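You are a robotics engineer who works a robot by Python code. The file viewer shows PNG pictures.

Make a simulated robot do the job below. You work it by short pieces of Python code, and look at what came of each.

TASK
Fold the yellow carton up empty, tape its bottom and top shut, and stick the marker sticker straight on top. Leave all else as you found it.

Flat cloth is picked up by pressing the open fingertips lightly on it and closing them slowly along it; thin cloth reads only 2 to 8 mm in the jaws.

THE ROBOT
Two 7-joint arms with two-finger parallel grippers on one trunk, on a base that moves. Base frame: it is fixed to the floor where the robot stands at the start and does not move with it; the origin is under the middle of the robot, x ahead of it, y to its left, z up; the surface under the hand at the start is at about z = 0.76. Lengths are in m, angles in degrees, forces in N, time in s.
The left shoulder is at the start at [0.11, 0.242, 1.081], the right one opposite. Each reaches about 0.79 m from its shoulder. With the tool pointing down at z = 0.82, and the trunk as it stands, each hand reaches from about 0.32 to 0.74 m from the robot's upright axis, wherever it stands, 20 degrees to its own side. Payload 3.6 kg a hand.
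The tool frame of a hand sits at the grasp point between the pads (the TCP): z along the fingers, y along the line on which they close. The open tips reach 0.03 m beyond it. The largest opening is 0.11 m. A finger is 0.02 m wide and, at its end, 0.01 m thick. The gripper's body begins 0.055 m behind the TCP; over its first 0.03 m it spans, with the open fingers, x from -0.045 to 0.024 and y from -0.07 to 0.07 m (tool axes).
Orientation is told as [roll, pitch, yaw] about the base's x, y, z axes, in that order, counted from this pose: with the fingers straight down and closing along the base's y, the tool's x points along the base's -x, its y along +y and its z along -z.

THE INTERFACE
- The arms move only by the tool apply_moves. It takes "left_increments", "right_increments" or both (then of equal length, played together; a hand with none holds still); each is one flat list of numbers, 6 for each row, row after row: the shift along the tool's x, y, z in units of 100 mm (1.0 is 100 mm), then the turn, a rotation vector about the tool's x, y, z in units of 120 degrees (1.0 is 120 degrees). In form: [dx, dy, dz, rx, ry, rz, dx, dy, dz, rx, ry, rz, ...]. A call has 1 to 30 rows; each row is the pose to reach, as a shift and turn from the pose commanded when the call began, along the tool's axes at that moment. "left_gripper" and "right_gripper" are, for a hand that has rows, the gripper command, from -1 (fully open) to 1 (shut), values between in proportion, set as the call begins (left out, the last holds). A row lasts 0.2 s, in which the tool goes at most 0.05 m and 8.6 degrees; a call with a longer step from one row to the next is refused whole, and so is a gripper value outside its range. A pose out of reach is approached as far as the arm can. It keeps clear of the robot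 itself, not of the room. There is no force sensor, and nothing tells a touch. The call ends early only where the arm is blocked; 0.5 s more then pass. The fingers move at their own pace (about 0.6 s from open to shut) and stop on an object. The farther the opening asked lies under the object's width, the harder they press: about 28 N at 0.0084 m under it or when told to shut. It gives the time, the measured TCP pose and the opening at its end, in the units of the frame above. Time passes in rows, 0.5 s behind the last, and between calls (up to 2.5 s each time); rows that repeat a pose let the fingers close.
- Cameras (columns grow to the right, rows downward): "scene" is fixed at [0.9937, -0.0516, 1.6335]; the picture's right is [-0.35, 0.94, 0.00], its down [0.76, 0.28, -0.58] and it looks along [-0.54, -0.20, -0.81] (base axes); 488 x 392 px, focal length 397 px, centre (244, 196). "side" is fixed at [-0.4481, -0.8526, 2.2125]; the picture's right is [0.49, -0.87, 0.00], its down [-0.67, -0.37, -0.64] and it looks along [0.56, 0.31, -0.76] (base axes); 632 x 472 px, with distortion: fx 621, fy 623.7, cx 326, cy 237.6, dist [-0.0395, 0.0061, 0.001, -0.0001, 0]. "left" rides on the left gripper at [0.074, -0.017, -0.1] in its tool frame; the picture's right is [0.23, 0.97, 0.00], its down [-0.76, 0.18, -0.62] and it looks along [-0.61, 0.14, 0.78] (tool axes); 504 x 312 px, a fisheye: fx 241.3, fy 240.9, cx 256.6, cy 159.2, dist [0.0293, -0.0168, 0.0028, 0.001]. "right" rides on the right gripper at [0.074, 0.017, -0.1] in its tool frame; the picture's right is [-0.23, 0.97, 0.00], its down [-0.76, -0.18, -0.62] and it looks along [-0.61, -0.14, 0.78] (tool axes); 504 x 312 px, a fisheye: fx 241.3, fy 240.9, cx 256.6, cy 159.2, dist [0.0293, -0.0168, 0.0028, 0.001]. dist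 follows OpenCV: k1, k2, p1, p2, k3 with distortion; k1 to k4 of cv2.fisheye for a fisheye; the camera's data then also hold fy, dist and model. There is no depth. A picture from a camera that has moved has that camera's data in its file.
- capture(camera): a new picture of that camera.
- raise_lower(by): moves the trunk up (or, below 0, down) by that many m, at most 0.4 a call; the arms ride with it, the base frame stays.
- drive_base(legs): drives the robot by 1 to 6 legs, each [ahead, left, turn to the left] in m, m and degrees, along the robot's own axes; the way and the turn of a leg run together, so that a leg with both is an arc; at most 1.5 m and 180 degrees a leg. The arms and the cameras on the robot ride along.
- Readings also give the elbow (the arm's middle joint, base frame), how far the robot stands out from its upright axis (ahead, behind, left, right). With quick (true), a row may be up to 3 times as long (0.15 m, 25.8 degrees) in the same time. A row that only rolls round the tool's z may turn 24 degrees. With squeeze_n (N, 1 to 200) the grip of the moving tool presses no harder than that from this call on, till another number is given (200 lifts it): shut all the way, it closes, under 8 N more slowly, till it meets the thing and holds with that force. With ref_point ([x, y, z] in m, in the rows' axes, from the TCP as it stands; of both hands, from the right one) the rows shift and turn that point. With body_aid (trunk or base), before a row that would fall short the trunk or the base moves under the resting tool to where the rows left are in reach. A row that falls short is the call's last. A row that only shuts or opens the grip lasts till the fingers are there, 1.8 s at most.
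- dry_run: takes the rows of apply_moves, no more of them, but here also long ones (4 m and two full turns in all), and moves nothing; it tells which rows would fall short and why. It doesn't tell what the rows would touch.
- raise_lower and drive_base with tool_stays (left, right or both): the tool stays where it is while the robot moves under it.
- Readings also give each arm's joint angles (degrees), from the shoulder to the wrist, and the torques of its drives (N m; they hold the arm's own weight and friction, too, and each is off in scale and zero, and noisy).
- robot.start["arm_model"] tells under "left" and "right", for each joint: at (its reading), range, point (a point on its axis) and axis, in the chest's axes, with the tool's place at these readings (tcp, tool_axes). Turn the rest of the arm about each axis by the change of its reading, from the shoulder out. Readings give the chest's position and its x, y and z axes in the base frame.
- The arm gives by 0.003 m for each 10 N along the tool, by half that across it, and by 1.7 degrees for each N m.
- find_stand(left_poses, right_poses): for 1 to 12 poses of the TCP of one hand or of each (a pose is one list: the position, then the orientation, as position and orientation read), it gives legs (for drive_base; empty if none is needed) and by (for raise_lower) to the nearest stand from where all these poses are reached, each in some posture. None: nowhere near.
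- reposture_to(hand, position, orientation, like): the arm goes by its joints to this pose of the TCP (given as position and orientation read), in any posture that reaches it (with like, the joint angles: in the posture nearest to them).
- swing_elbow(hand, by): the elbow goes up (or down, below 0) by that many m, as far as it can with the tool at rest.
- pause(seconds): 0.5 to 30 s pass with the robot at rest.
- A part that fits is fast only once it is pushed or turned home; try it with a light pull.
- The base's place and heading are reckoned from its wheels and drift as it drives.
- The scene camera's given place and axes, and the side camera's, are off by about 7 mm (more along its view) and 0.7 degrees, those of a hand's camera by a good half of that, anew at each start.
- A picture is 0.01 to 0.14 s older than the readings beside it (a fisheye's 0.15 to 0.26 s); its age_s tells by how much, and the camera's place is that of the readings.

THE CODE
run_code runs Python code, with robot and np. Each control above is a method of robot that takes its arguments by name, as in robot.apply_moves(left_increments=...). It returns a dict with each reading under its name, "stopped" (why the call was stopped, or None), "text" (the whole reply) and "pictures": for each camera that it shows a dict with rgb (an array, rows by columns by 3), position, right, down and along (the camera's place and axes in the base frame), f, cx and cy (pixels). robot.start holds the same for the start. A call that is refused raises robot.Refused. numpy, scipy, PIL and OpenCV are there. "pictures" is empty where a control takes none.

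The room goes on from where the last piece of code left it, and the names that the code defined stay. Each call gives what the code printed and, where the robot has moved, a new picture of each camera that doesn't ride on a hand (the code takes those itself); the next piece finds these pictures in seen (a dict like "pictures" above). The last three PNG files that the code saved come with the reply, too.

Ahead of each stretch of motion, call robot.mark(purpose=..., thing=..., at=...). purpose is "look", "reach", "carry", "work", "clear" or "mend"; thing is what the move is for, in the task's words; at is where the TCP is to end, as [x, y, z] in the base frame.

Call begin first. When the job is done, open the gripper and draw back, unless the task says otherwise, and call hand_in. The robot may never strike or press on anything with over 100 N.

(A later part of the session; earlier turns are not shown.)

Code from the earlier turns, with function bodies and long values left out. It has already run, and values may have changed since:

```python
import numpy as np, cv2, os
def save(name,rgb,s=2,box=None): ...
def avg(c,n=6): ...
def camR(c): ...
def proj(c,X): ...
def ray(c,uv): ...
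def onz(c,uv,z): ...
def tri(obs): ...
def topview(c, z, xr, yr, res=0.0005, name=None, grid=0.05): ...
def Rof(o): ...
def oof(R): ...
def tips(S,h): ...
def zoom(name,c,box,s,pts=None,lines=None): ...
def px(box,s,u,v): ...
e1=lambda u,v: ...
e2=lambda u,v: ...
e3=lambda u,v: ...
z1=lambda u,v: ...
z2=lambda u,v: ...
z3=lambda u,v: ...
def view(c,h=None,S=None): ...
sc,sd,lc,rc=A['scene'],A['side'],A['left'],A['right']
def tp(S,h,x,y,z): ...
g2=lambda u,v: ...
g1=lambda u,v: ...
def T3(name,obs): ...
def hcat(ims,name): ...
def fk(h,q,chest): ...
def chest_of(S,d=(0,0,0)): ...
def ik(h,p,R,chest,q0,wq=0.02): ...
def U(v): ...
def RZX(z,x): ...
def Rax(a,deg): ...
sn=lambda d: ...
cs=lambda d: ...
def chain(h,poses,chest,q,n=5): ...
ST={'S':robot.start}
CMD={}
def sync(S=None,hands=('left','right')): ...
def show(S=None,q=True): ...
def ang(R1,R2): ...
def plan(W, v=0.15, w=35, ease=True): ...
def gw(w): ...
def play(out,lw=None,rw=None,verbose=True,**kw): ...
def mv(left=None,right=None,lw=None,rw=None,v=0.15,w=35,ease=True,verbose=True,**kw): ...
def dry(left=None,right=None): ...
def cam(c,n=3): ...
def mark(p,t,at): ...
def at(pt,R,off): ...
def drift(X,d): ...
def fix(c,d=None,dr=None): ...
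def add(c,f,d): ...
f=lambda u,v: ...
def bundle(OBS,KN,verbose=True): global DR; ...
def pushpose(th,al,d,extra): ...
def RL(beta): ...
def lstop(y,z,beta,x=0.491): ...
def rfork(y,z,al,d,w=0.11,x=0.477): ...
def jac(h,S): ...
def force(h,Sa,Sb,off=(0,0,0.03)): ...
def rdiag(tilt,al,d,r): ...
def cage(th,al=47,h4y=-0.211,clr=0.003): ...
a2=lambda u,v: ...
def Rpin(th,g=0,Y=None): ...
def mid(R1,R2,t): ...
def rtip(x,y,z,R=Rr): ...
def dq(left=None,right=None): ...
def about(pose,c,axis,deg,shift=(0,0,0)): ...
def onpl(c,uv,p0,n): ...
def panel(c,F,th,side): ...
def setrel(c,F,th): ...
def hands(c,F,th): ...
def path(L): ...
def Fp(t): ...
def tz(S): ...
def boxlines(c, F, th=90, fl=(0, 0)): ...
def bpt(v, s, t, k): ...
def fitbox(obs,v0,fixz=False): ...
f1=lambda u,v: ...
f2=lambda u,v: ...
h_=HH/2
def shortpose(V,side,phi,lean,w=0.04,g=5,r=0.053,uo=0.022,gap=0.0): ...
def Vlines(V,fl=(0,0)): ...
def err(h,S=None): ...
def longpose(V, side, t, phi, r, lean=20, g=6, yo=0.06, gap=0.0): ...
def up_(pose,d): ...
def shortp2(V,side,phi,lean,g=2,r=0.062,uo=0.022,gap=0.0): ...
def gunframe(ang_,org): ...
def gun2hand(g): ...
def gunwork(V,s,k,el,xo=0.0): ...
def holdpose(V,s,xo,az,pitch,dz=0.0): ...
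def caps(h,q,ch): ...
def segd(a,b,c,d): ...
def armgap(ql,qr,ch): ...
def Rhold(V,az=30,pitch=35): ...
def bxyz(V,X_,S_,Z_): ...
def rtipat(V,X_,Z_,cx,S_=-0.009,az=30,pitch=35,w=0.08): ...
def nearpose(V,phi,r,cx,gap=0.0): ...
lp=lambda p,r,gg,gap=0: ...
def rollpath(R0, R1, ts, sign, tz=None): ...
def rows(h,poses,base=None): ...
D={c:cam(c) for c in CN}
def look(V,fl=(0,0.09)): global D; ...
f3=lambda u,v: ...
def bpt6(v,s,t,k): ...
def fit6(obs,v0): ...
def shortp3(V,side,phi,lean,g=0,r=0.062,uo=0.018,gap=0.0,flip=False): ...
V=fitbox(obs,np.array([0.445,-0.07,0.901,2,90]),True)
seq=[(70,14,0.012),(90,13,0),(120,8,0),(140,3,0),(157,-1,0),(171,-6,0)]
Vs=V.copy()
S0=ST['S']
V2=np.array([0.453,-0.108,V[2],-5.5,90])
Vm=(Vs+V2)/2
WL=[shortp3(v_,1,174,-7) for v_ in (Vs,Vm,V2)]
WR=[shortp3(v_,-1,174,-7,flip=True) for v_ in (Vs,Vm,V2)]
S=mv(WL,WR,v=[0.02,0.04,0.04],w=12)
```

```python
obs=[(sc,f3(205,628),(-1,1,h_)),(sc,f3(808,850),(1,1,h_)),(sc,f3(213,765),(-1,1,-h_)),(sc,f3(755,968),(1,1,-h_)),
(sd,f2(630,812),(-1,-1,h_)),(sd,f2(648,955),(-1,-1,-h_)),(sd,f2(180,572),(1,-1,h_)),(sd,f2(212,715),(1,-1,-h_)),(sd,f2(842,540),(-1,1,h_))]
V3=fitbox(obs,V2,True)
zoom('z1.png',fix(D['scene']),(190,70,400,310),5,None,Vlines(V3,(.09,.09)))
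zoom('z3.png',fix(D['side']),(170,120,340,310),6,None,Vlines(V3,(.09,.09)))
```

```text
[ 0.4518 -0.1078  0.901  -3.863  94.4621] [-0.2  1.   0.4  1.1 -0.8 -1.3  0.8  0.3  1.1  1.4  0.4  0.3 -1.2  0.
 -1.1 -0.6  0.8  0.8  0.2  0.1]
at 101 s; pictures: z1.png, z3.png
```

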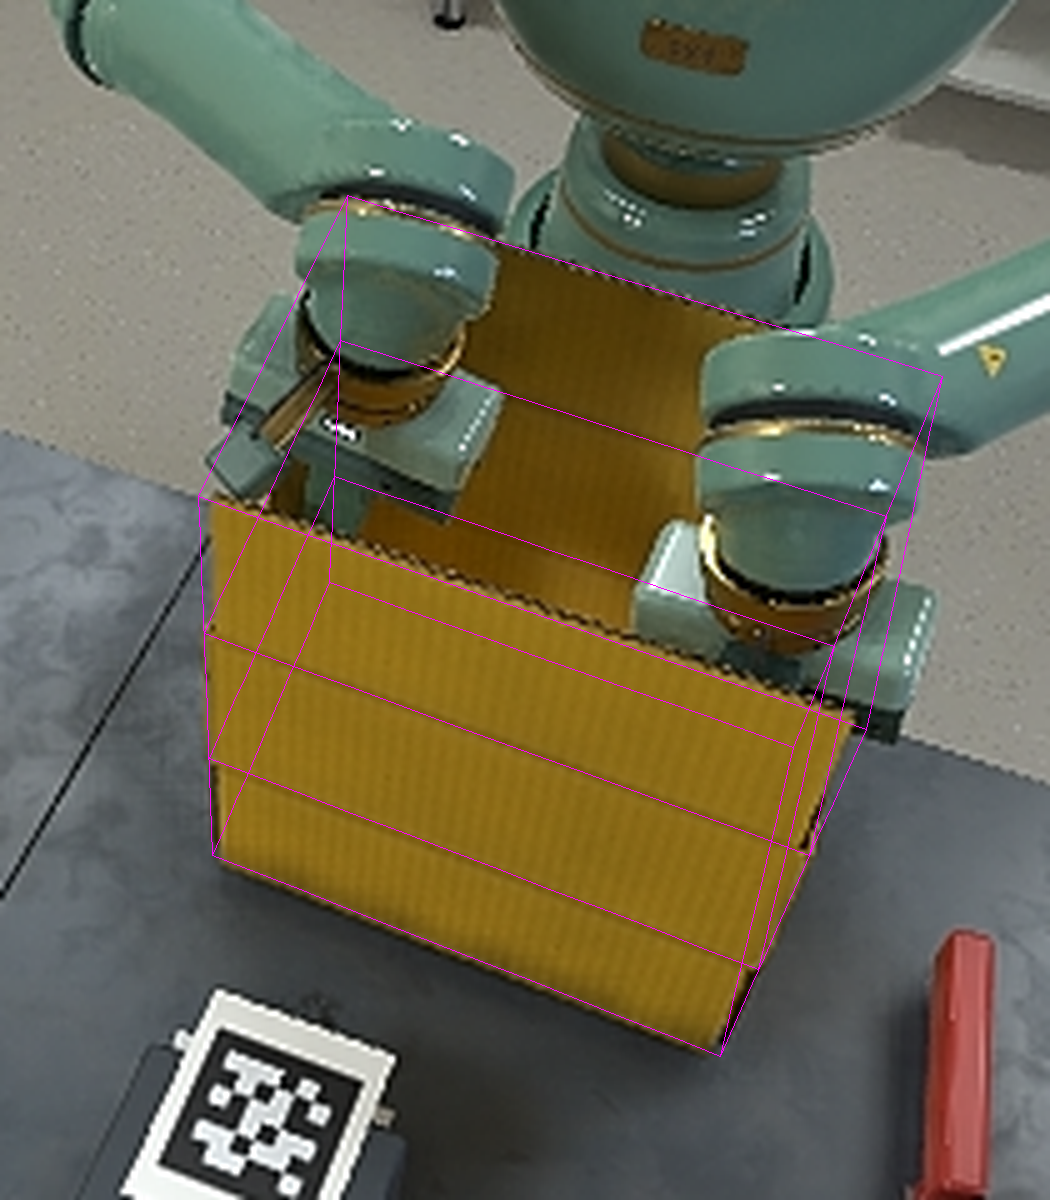

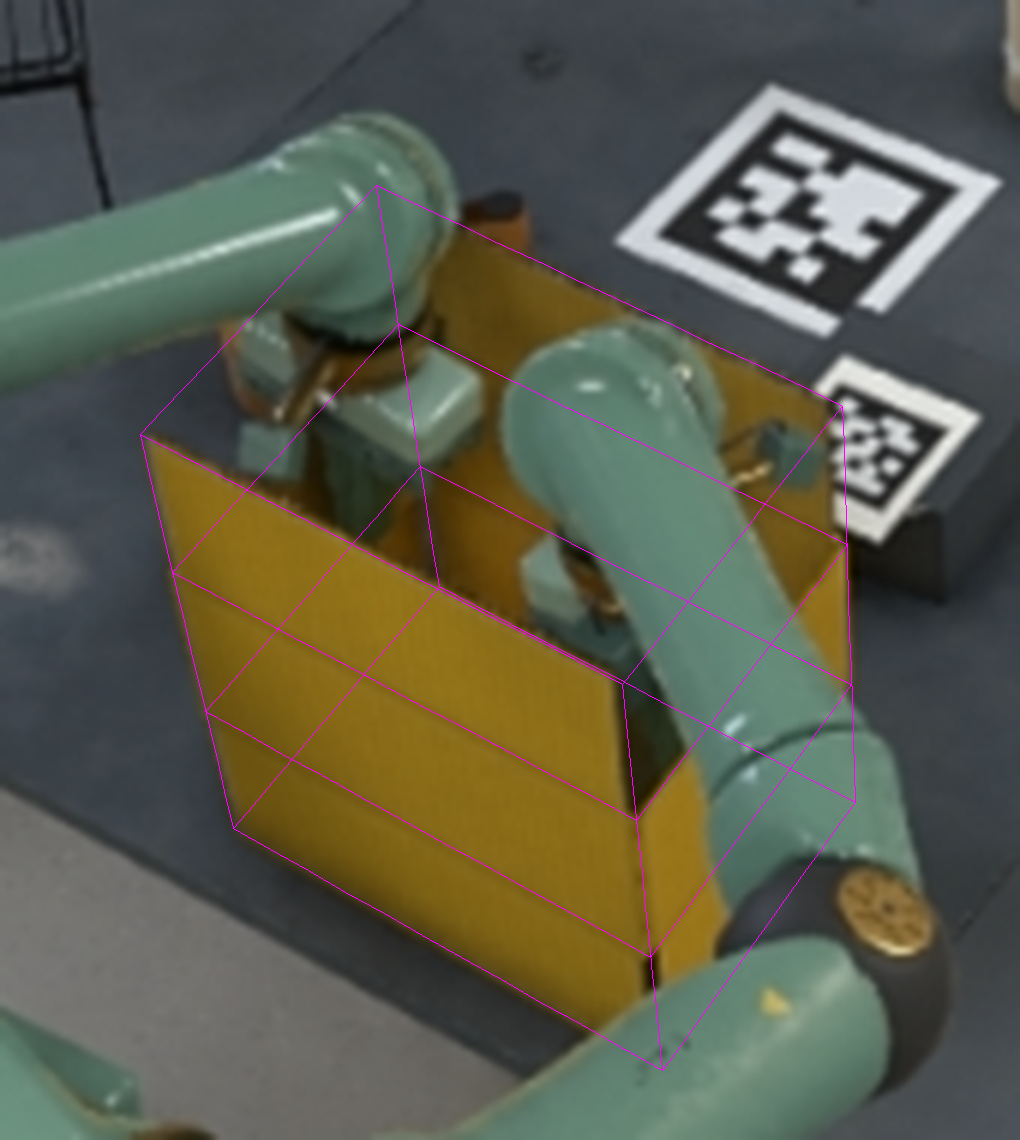

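```python
Vs=np.array([0.452,-0.108,V[2],-4.5,90])
seq=[(157,-1,0),(135,4,0),(110,9,0),(85,13,0.0),(60,15,0.012)]
WL=[shortp3(Vs,1,p,l,gap=g_) for p,l,g_ in seq]; WR=[shortp3(Vs,-1,p,l,gap=g_,flip=True) for p,l,g_ in seq]
WL[-1]=(WL[-1][0]+np.array([0,-0.012,0.012]),WL[-1][1]); WR[-1]=(WR[-1][0]+np.array([0,0.012,0.012]),WR[-1][1])
mark('clear','short flaps of the carton',WL[-1][0])
S=mv(WL,WR,v=[0.05,0.06,0.07,0.08,0.12],w=25)
look(Vs,(0.09,0.09))
```

```text
t 103.3 stopped: None
  left [ 0.4757 -0.0385  1.0342] [-15.0, 0.3, -4.3] w 0.0001 err mm [-0.8 -0.2 -1.4] deg [0.  0.3 0.2]
     q [84.2, 14.9, -58.3, 61.4, 119.1, -122.4, 79.2] tau [17.54, -0.53, 5.3, 2.64, 0.26, 0.19, 0.04] elbow [0.2453, 0.1611, 1.1455]
  right [ 0.4274 -0.1783  1.0351] [-15.0, 0.1, 175.2] w 0.0 err mm [-0.1 -0.6 -0.5] deg [-0.  -0.1 -0.3]
     q [79.6, 15.0, -57.7, 79.3, 116.2, -122.9, -75.6] tau [17.29, -1.2, 6.3, 1.98, 0.13, 0.14, -0.04] elbow [0.2451, -0.4344, 1.1194]
at 103 s; pictures: scene, side, z1.png, z2.png, z3.png
```

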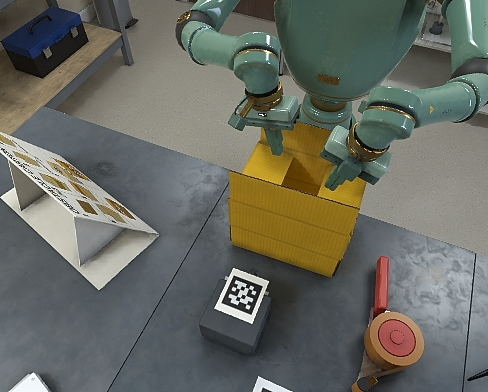

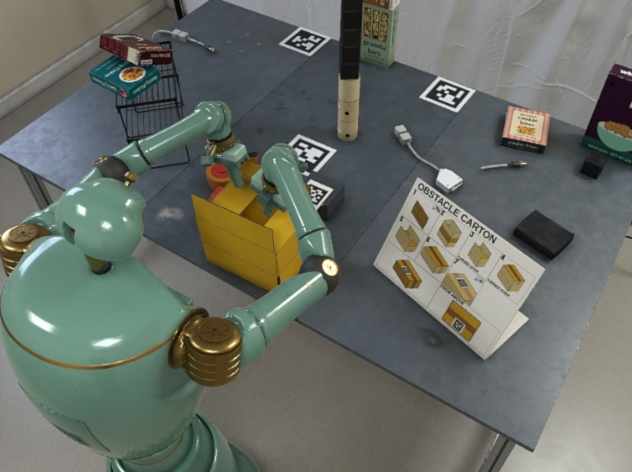

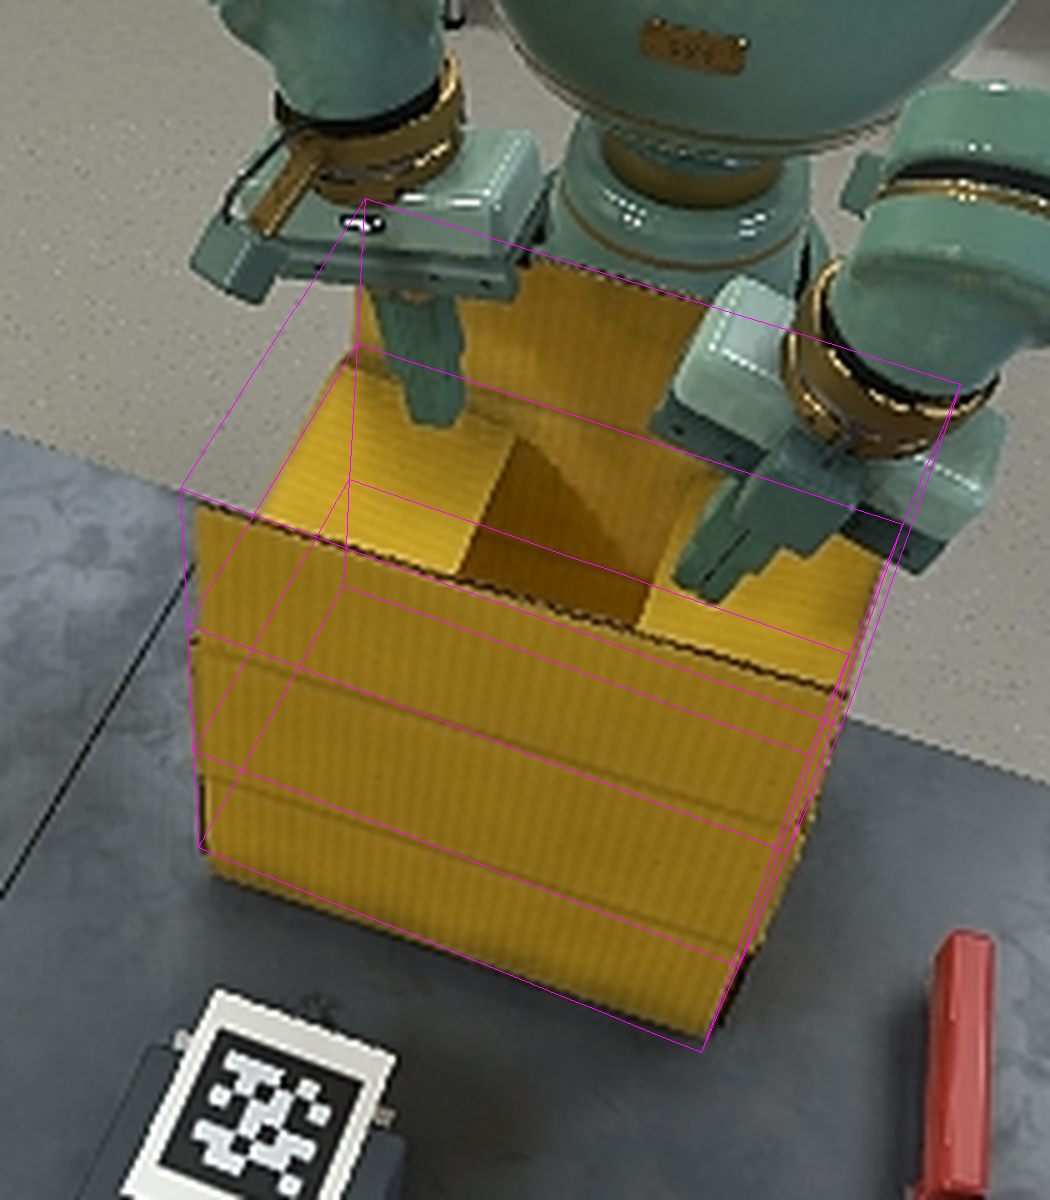

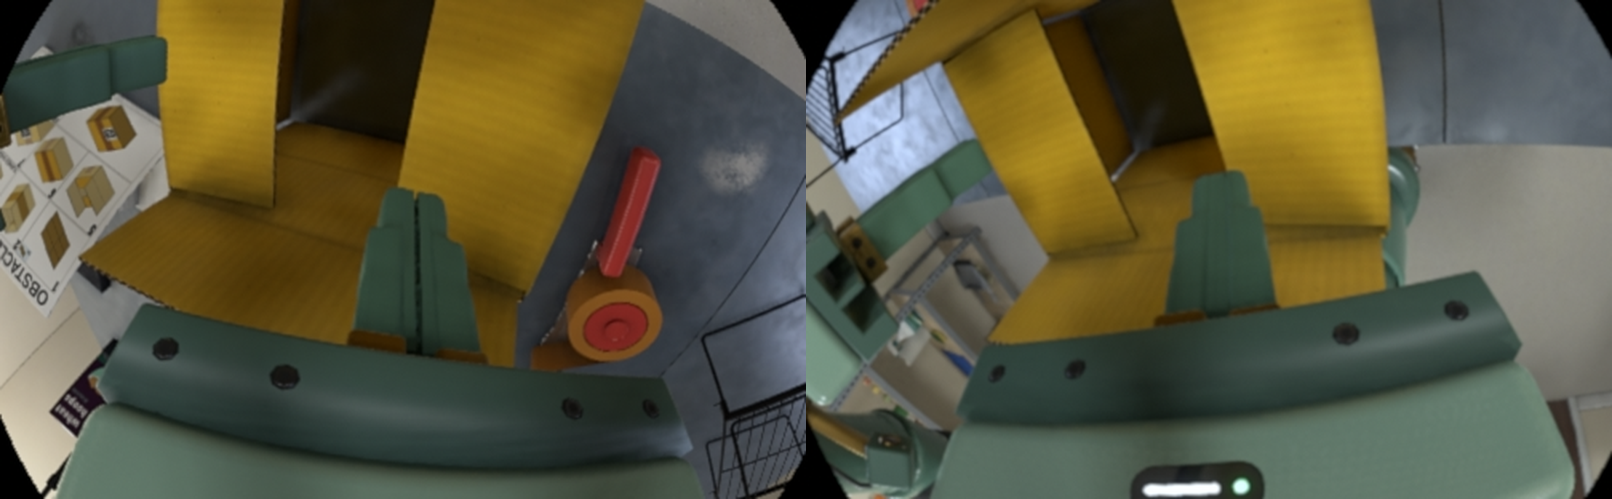

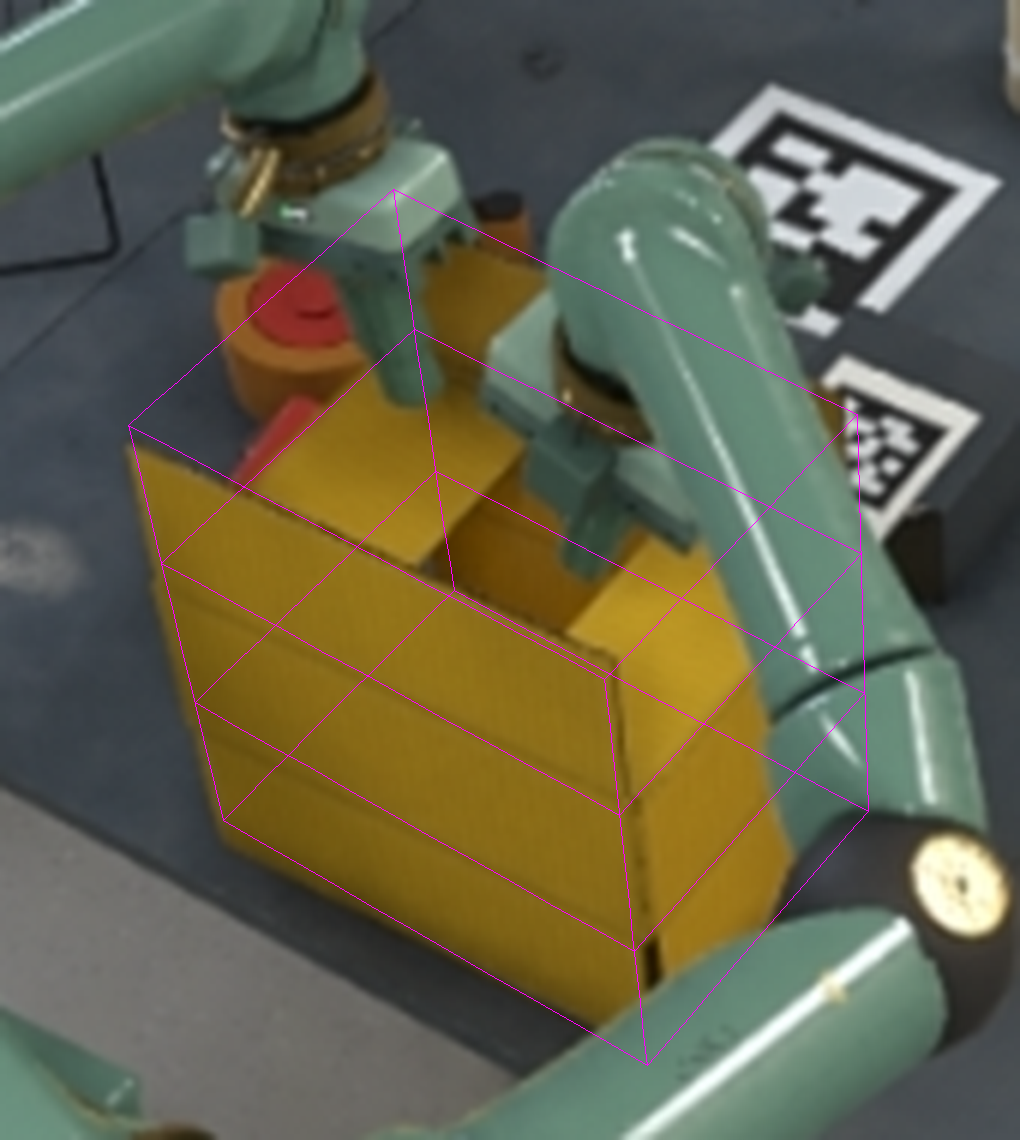

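```python
obs=[(sc,f3(192,643),(-1,1,h_)),(sc,f3(805,832),(1,1,h_)),(sc,f3(200,778),(-1,1,-h_)),(sc,f3(750,950),(1,1,-h_)),(sc,f3(345,360),(-1,-1,h_)),
(sd,f2(630,800),(-1,-1,h_)),(sd,f2(652,940),(-1,-1,-h_)),(sd,f2(152,585),(1,-1,h_)),(sd,f2(190,728),(1,-1,-h_))]
V=fitbox(obs,Vs,True)
zoom('z1.png',fix(D['scene']),(190,70,400,310),5,None,Vlines(V,(.09,.09)))
hcat([zoom(None,fix(D['left']),(0,0,504,312),2,None,Vlines(V,(.09,.09))),zoom(None,fix(D['right']),(0,0,504,312),2,None,Vlines(V,(.09,.09)))],'z2.png')
zoom('z3.png',fix(D['side']),(170,120,340,310),6,None,Vlines(V,(.09,.09)))
for s,t in ((1,1),(1,-1),(-1,-1),(-1,1)): print(s,t,np.round(bpt(V,s,t,0),3))
```

```text
[ 0.4513 -0.1069  0.9008  0.1113 87.8081] [-0.7  0.7  0.4  0.3 -1.  -1.4  1.3 -0.3 -0.1 -0.8  1.3  0.4 -0.  -0.1
 -0.3 -0.6 -0.9 -1.2 -0.3 -0. ]
1 1 [0.542 0.021 0.901]
1 -1 [0.36  0.028 0.901]
-1 -1 [ 0.36  -0.235  0.901]
-1 1 [ 0.543 -0.242  0.901]
at 103 s; pictures: z1.png, z3.png
```

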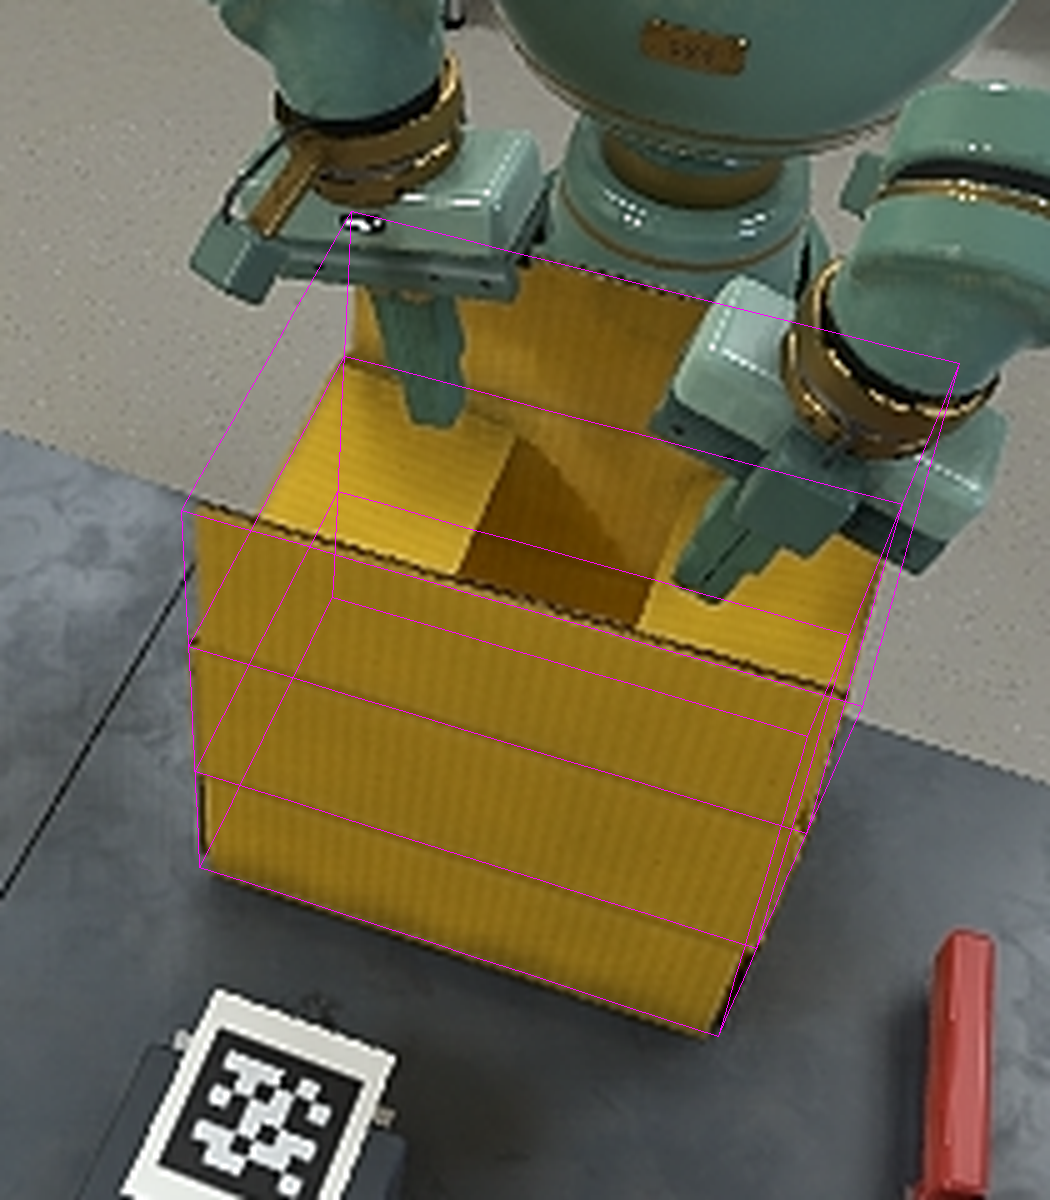

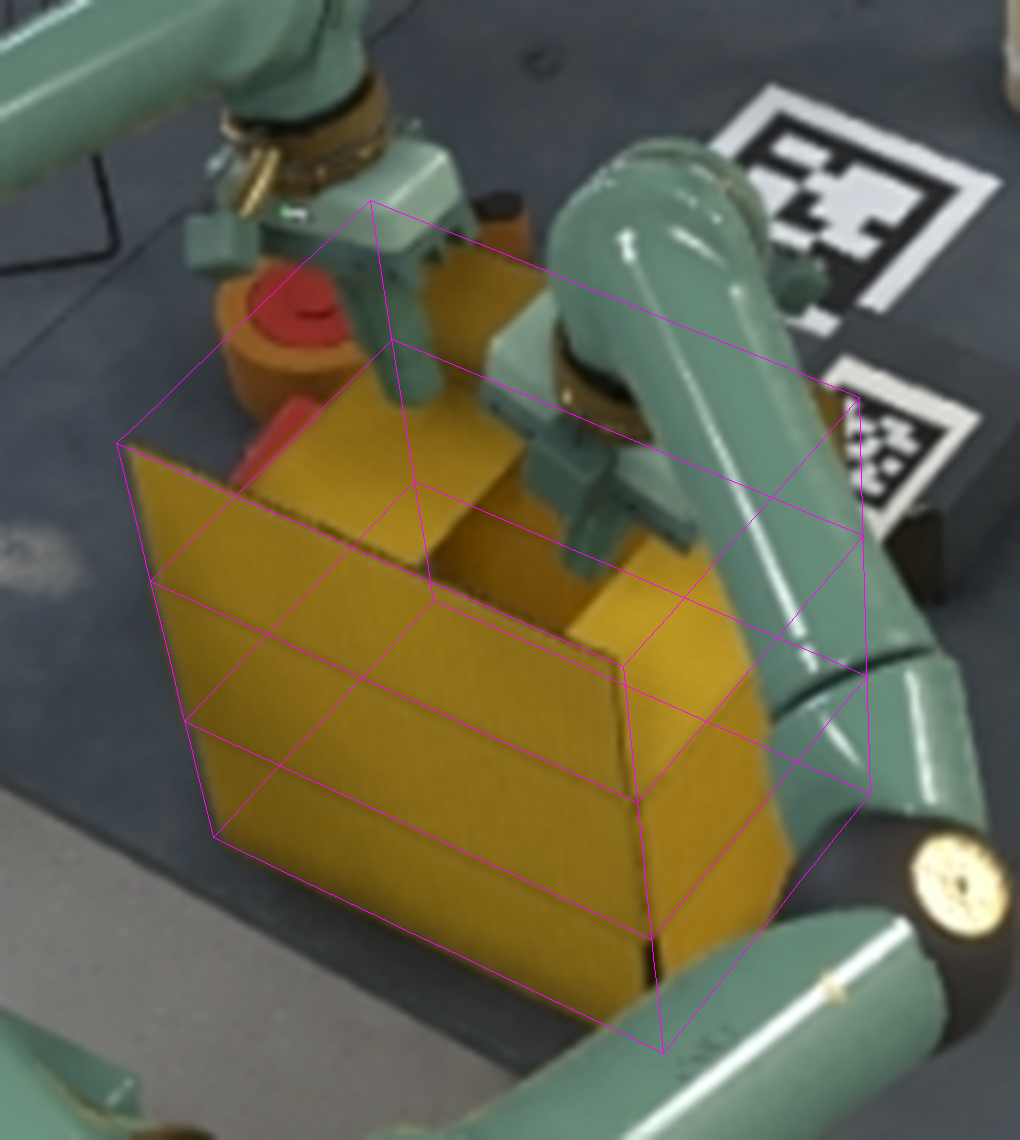

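```python
def longseq(V,yo=0.035):
    L=[longpose(V,1,1,0,0.076,28,12,yo,0.016),longpose(V,1,1,20,0.076,28,12,yo),longpose(V,1,1,50,0.068,28,10,yo),longpose(V,1,1,72,0.060,28,8,yo),longpose(V,1,1,88,0.055,28,6,yo),longpose(V,1,1,90,0.055,28,6,yo)]
    R=[nearpose(V,0,0.076,0.01,0.014),nearpose(V,18,0.076,0.01),nearpose(V,45,0.066,-0.01),nearpose(V,63,0.079,-0.01),rtipat(V,0.004,0.021,-0.01),rtipat(V,0.0225,0.001,-0.01)]
    return L,R
L,R=longseq(V)
for a,b in zip(L,R): print(np.round(a[0],4),np.round(oof(a[1]),1),np.round(b[0],4),np.round(oof(b[1]),1))
# approach
l0,r0=CMD['left'],CMD['right']
AL=[(l0[0]+np.array([0.015,0.0,0.052]),mid(l0[1],L[0][1],0.3)),(np.array([L[0][0][0]-0.012,L[0][0][1],1.094]),L[0][1]),L[0]]
AR=[(r0[0]+np.array([-0.012,-0.005,0.058]),mid(r0[1],R[0][1],0.15)),(np.array([R[0][0][0]+0.015,R[0][0][1]-0.025,1.095]),mid(r0[1],R[0][1],0.75)),R[0]]
print(dq(AL+L[1:],AR+R[1:]))
S=ST['S']; ch=chest_of(S)
ql=np.array(S['left_joint angles']) if 'left_joint angles' in S else None
print([k for k in S.keys()])
```

```text
[ 0.5627 -0.064   1.0578] [-28.5 -10.6   5.8] [ 0.2945 -0.0924  1.0353] [   0.    55.  -149.9]
[ 0.5206 -0.0641  1.0539] [-28.5 -10.6   5.8] [ 0.3322 -0.0923  1.0322] [   0.    55.  -149.9]
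[ 0.495  -0.0642  1.0269] [-28.4  -8.8   4.8] [ 0.3663 -0.0865  1.0238] [   0.    55.  -149.9]
[ 0.4905 -0.0643  1.002 ] [-28.2  -7.1   3.9] [ 0.391  -0.0864  1.0134] [   0.    55.  -149.9]
[ 0.4931 -0.0644  0.9853] [-28.1  -5.3   2.9] [ 0.4164 -0.0864  0.9967] [   0.    55.  -149.9]
[ 0.493  -0.0644  0.9833] [-28.1  -5.3   2.9] [ 0.4349 -0.0864  0.9767] [   0.    55.  -149.9]
every row is in reach
['stopped', 'text', 'time', 'left_position', 'left_orientation', 'left_width', 'left_joint angles', 'left_joint torques', 'left_elbow', 'right_position', 'right_orientation', 'right_width', 'right_joint angles', 'right_joint torques', 'right_elbow', "left joints allow a turn about the tool's z of", "right joints allow a turn about the tool's z of", 'trunk travel left (down, up)', 'robot x, y, heading', 'stands out', 'chest position', 'chest axes', 'pictures']
at 103 s; pictures: scene, side
```

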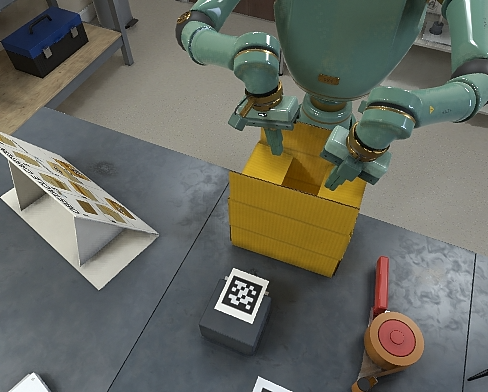

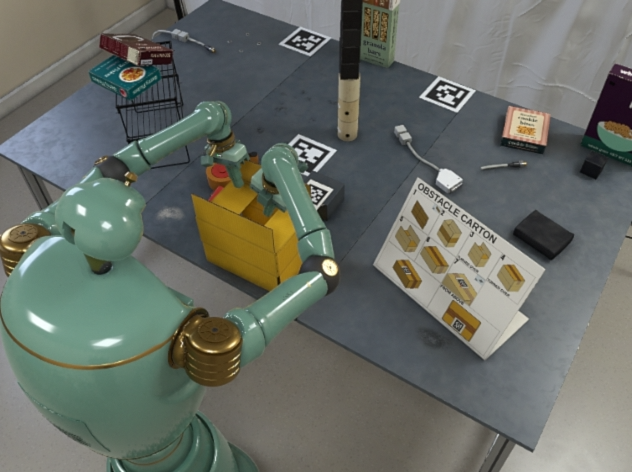

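```python
mark('reach','long flaps of the carton',L[0][0])
S=mv(AL,AR,rw=0.08,v=0.16,w=38)
S0=S
look(V,(0.09,0.09))
```

```text
t 105.7 stopped: None
  left [ 0.5648 -0.0624  1.0565] [-28.6, -10.4, 5.9] w 0.0001 err mm [ 2.1  1.6 -1.3] deg [-0.1  0.2  0.1]
     q [88.0, 5.2, -49.8, 37.0, 102.0, -97.8, 57.0] tau [18.15, 0.01, 3.27, 4.41, 0.3, 0.44, 0.08] elbow [0.2534, 0.1131, 1.1672]
  right [ 0.2951 -0.0912  1.0342] [0.1, 55.2, -149.9] w 0.0804 err mm [ 0.6  1.2 -1.1] deg [ 0.1 -0.2 -0.1]
     q [64.7, 15.8, -75.4, 130.6, 51.6, -113.4, -79.2] tau [11.39, -2.21, 5.81, 2.24, -0.75, -0.13, -0.03] elbow [0.2107, -0.4357, 1.0389]
at 106 s; pictures: scene, side, z1.png, z2.png, z3.png
```

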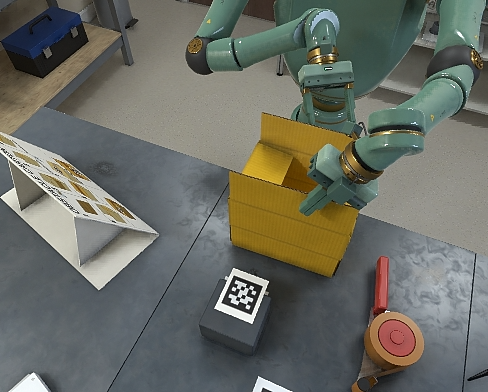

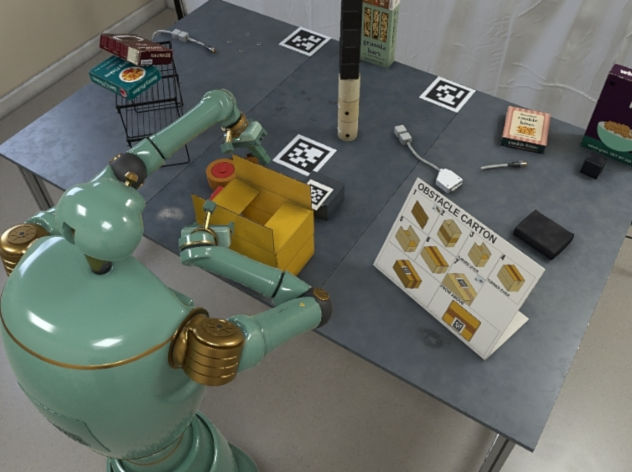

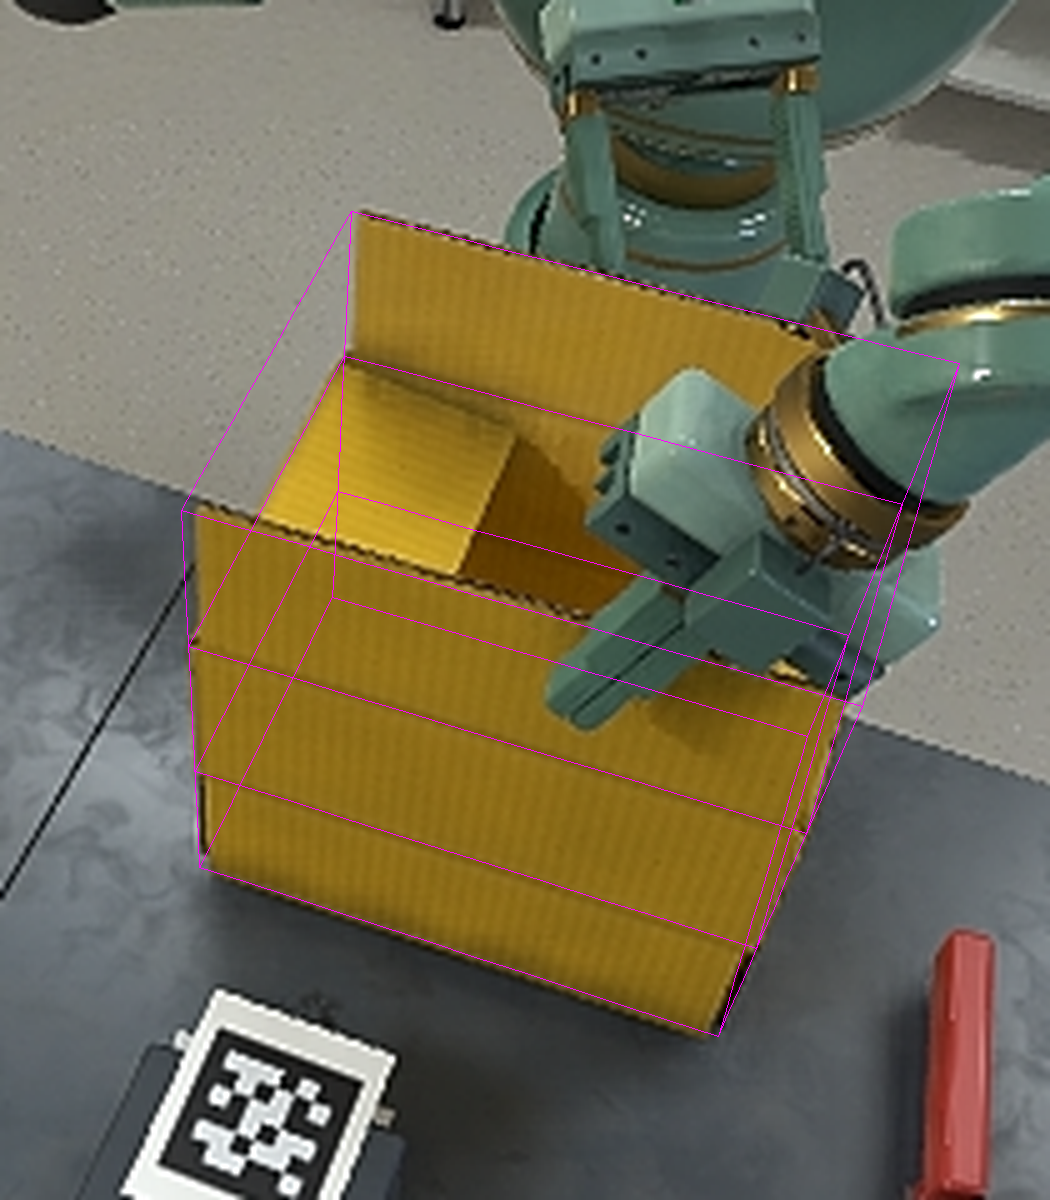

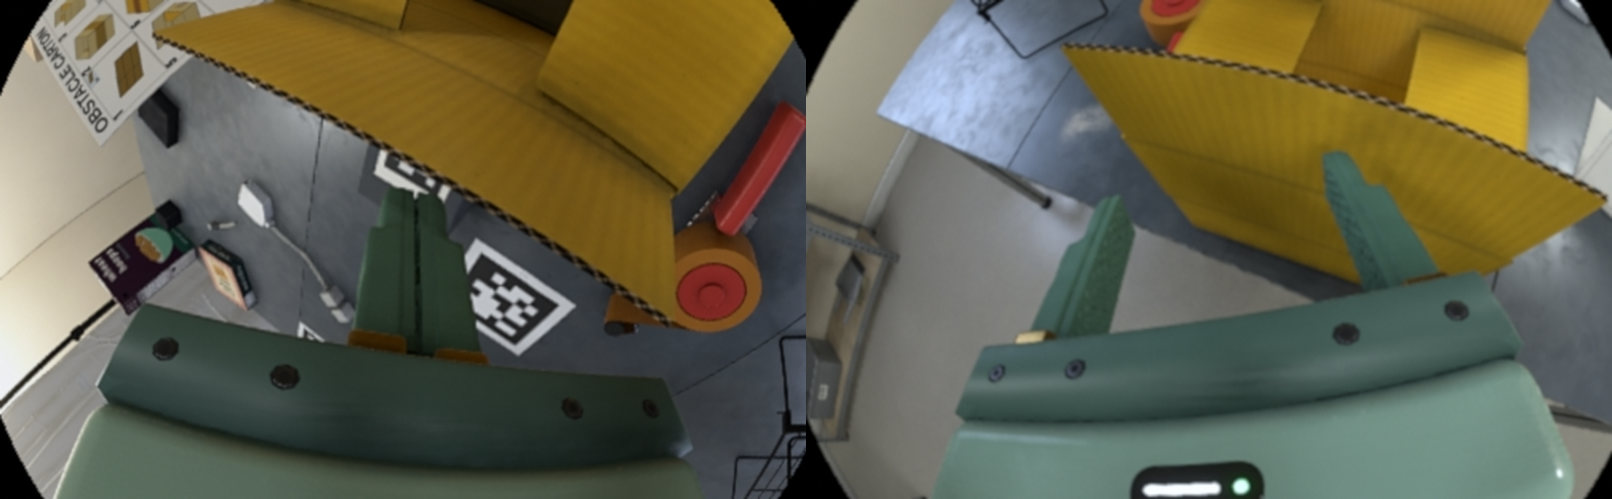

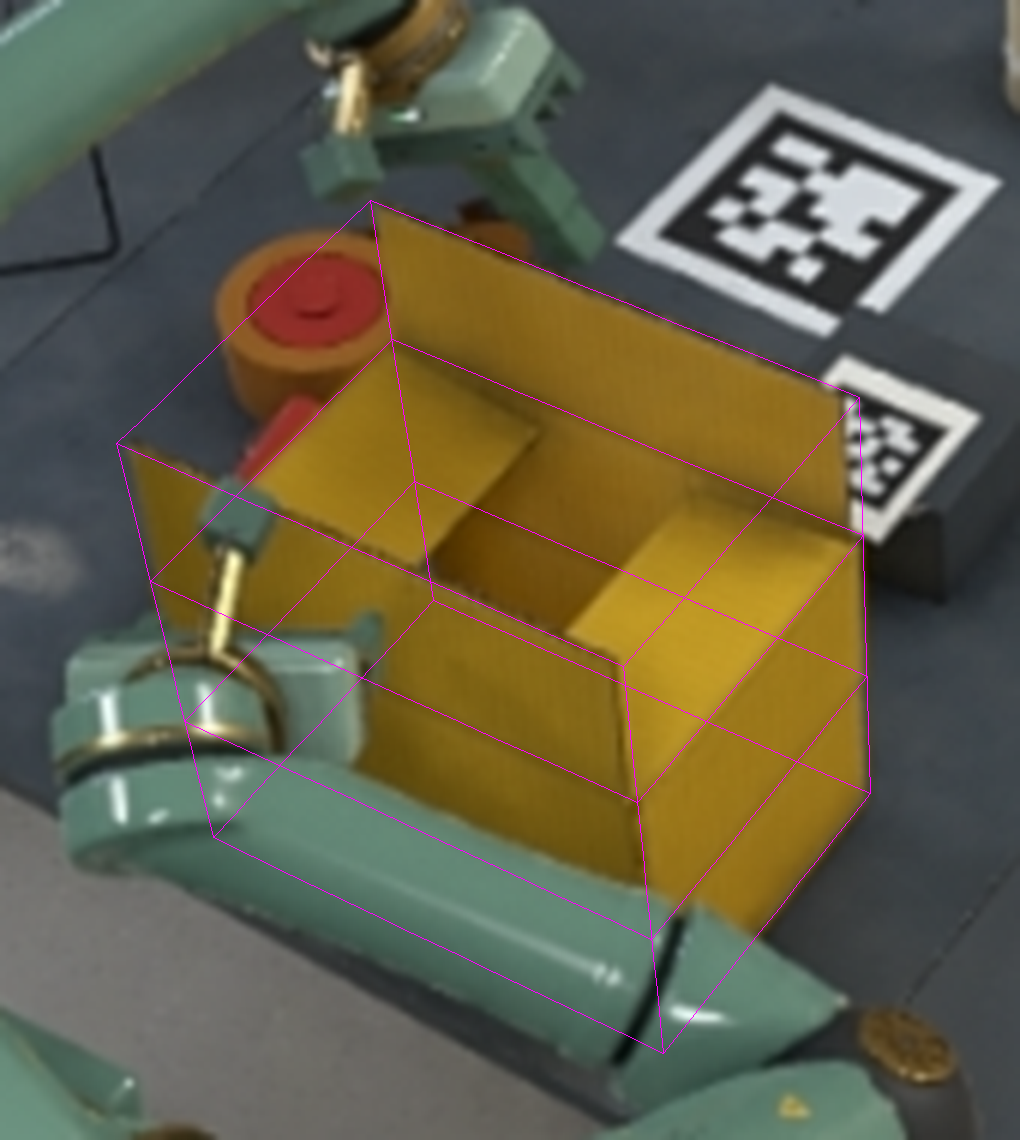

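```python
mark('work','long flaps of the carton',R[-1][0])
S=mv(L[1:3],R[1:3],v=0.06,w=25)
print(force('left',S0,S),force('right',S0,S))
look(V,(0.0,0.09))
```

```text
t 107.8 stopped: None
  left [ 0.4957 -0.061   1.0265] [-28.2, -9.2, 5.2] w 0.0005 err mm [ 0.7  3.2 -0.4] deg [ 0.2 -0.4  0.4]
     q [76.4, 18.1, -52.3, 70.5, 103.9, -100.6, 75.0] tau [14.86, -3.08, 4.31, 4.26, 1.62, 0.37, 0.1] elbow [0.2322, 0.1824, 1.1076]
  right [ 0.365  -0.0874  1.0234] [0.0, 55.0, -150.6] w 0.0804 err mm [-1.3 -0.9 -0.4] deg [ 0.  -0.  -0.7]
     q [68.4, 17.4, -74.5, 117.6, 47.9, -96.0, -90.4] tau [14.51, -2.42, 7.33, 1.21, -1.29, 0.2, -0.2] elbow [0.2179, -0.4403, 1.057]
[-6.4 -1.3  0.7] [5.3 4.7 0.7]
at 108 s; pictures: scene, side, z1.png, z2.png, z3.png
```

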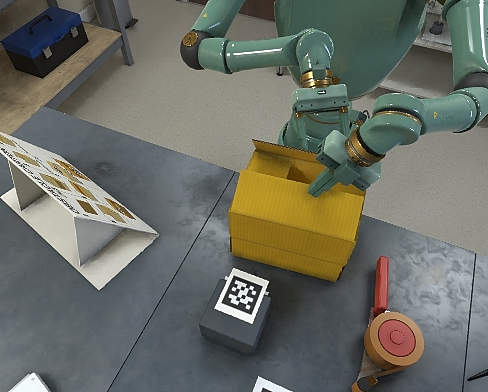

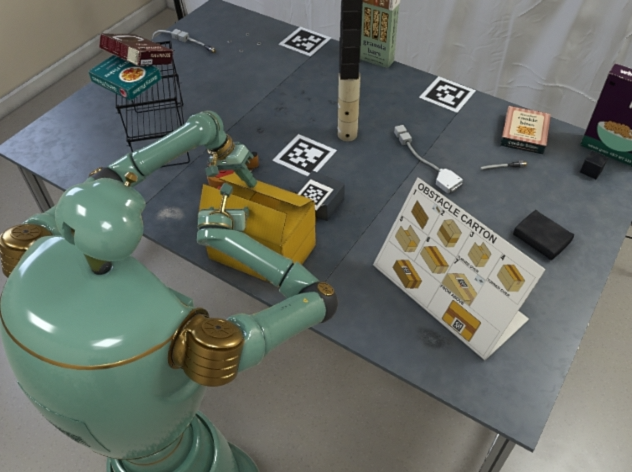

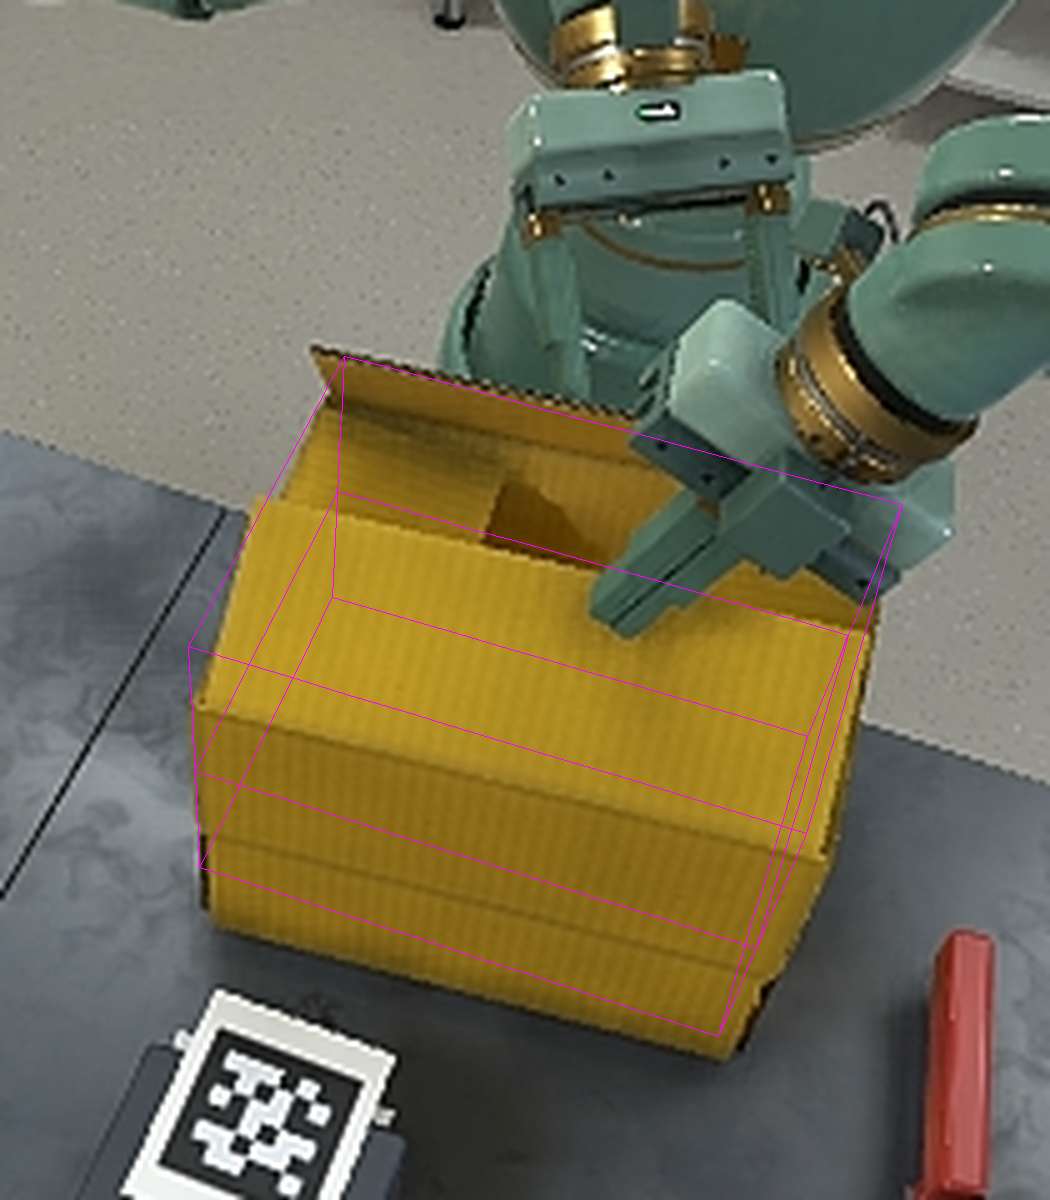

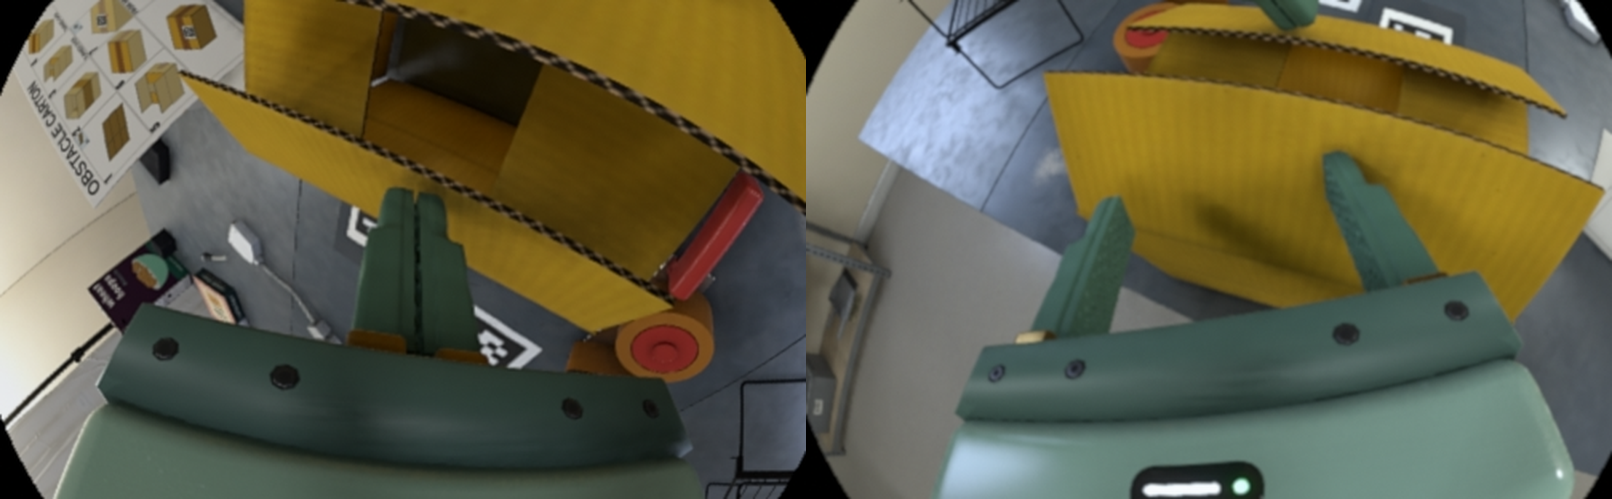

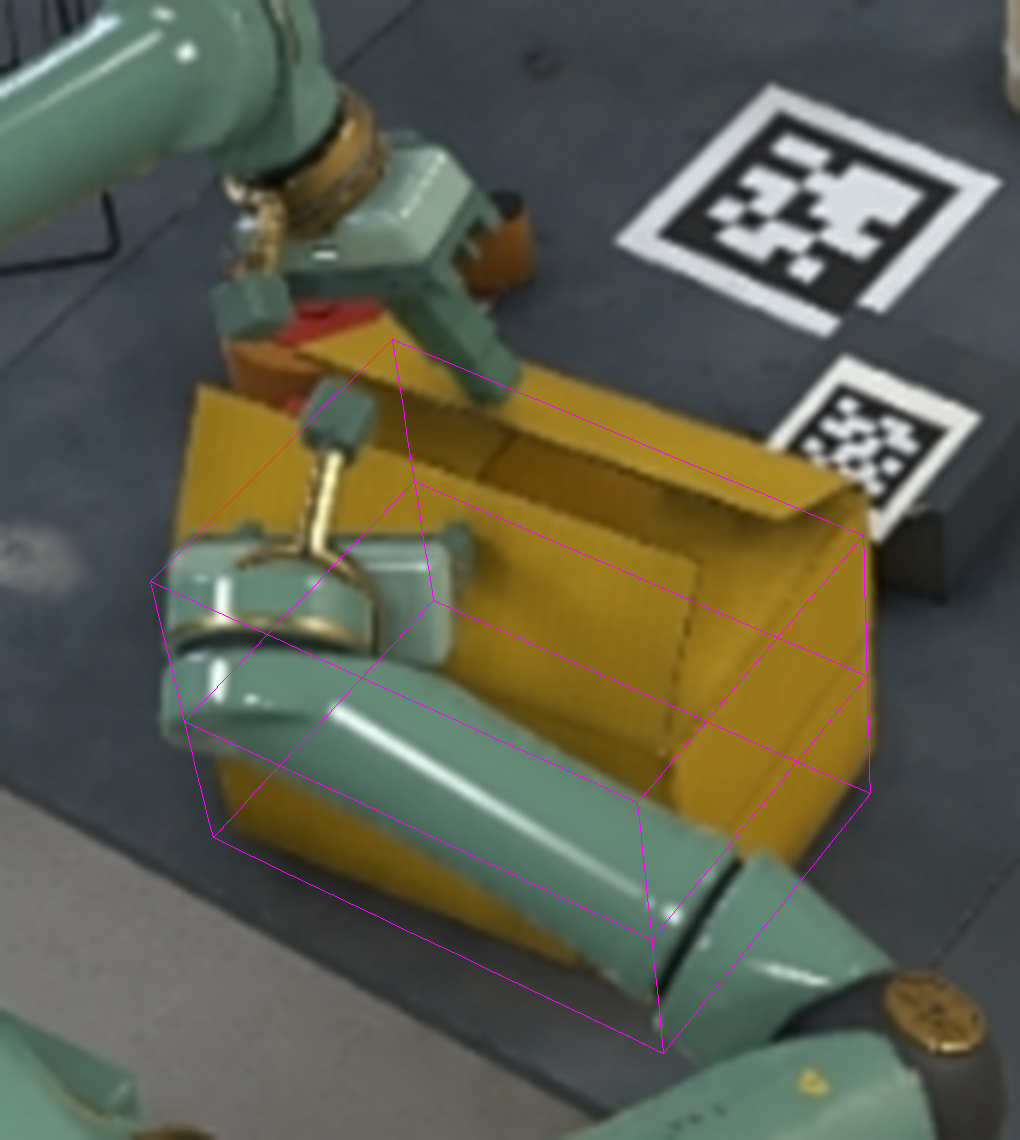

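```python
obs=[(sc,f3(195,708),(-1,1,h_)),(sc,f3(832,860),(1,1,h_)),(sc,f3(203,835),(-1,1,-h_)),(sc,f3(770,975),(1,1,-h_)),(sc,f3(325,405),(-1,-1,h_)),
(sd,f2(868,490),(-1,1,h_)),(sd,f2(668,755),(-1,-1,h_))]
V4=fitbox(obs,V)
T3('near flap right',[(sc,f3(310,347)),(sd,f2(700,565))])
T3('far flap right',[(sc,f3(255,497)),(sd,f2(785,522))])
T3('far flap left',[(sc,f3(868,632)),(sd,f2(295,352))])
T3('far right rim',[(sc,f3(195,708)),(sd,f2(868,490))])
T3('near right rim',[(sc,f3(325,405)),(sd,f2(668,755))])
zoom('z1.png',fix(D['scene']),(190,70,400,310),5,None,Vlines(V4,(0.09,0)))
zoom('z3.png',fix(D['side']),(170,120,340,310),6,None,Vlines(V4,(0.09,0)))
```

```text
[ 0.4694 -0.1     0.8984  4.7134 86.6191] [-0.6  0.7 -0.1  0.3 -1.  -0.5  1.7 -0.1  0.6 -0.5  0.5 -0.1  0.3  0.8
 -0.2 -0. ]
near flap right [ 0.4325 -0.2274  1.0289] [[0.3, -0.1], [0.3, 0.0]]
far flap right [ 0.4946 -0.2301  0.9991] [[-0.2, 0.0], [-0.2, -0.0]]
far flap left [0.4751 0.0217 0.9995] [[0.2, -0.1], [0.1, 0.0]]
far right rim [ 0.5702 -0.2282  0.9487] [[-0.0, -0.0], [-0.0, -0.0]]
near right rim [ 0.3906 -0.2327  0.9486] [[0.5, -0.1], [0.5, 0.0]]
at 108 s; pictures: z1.png, z3.png
```

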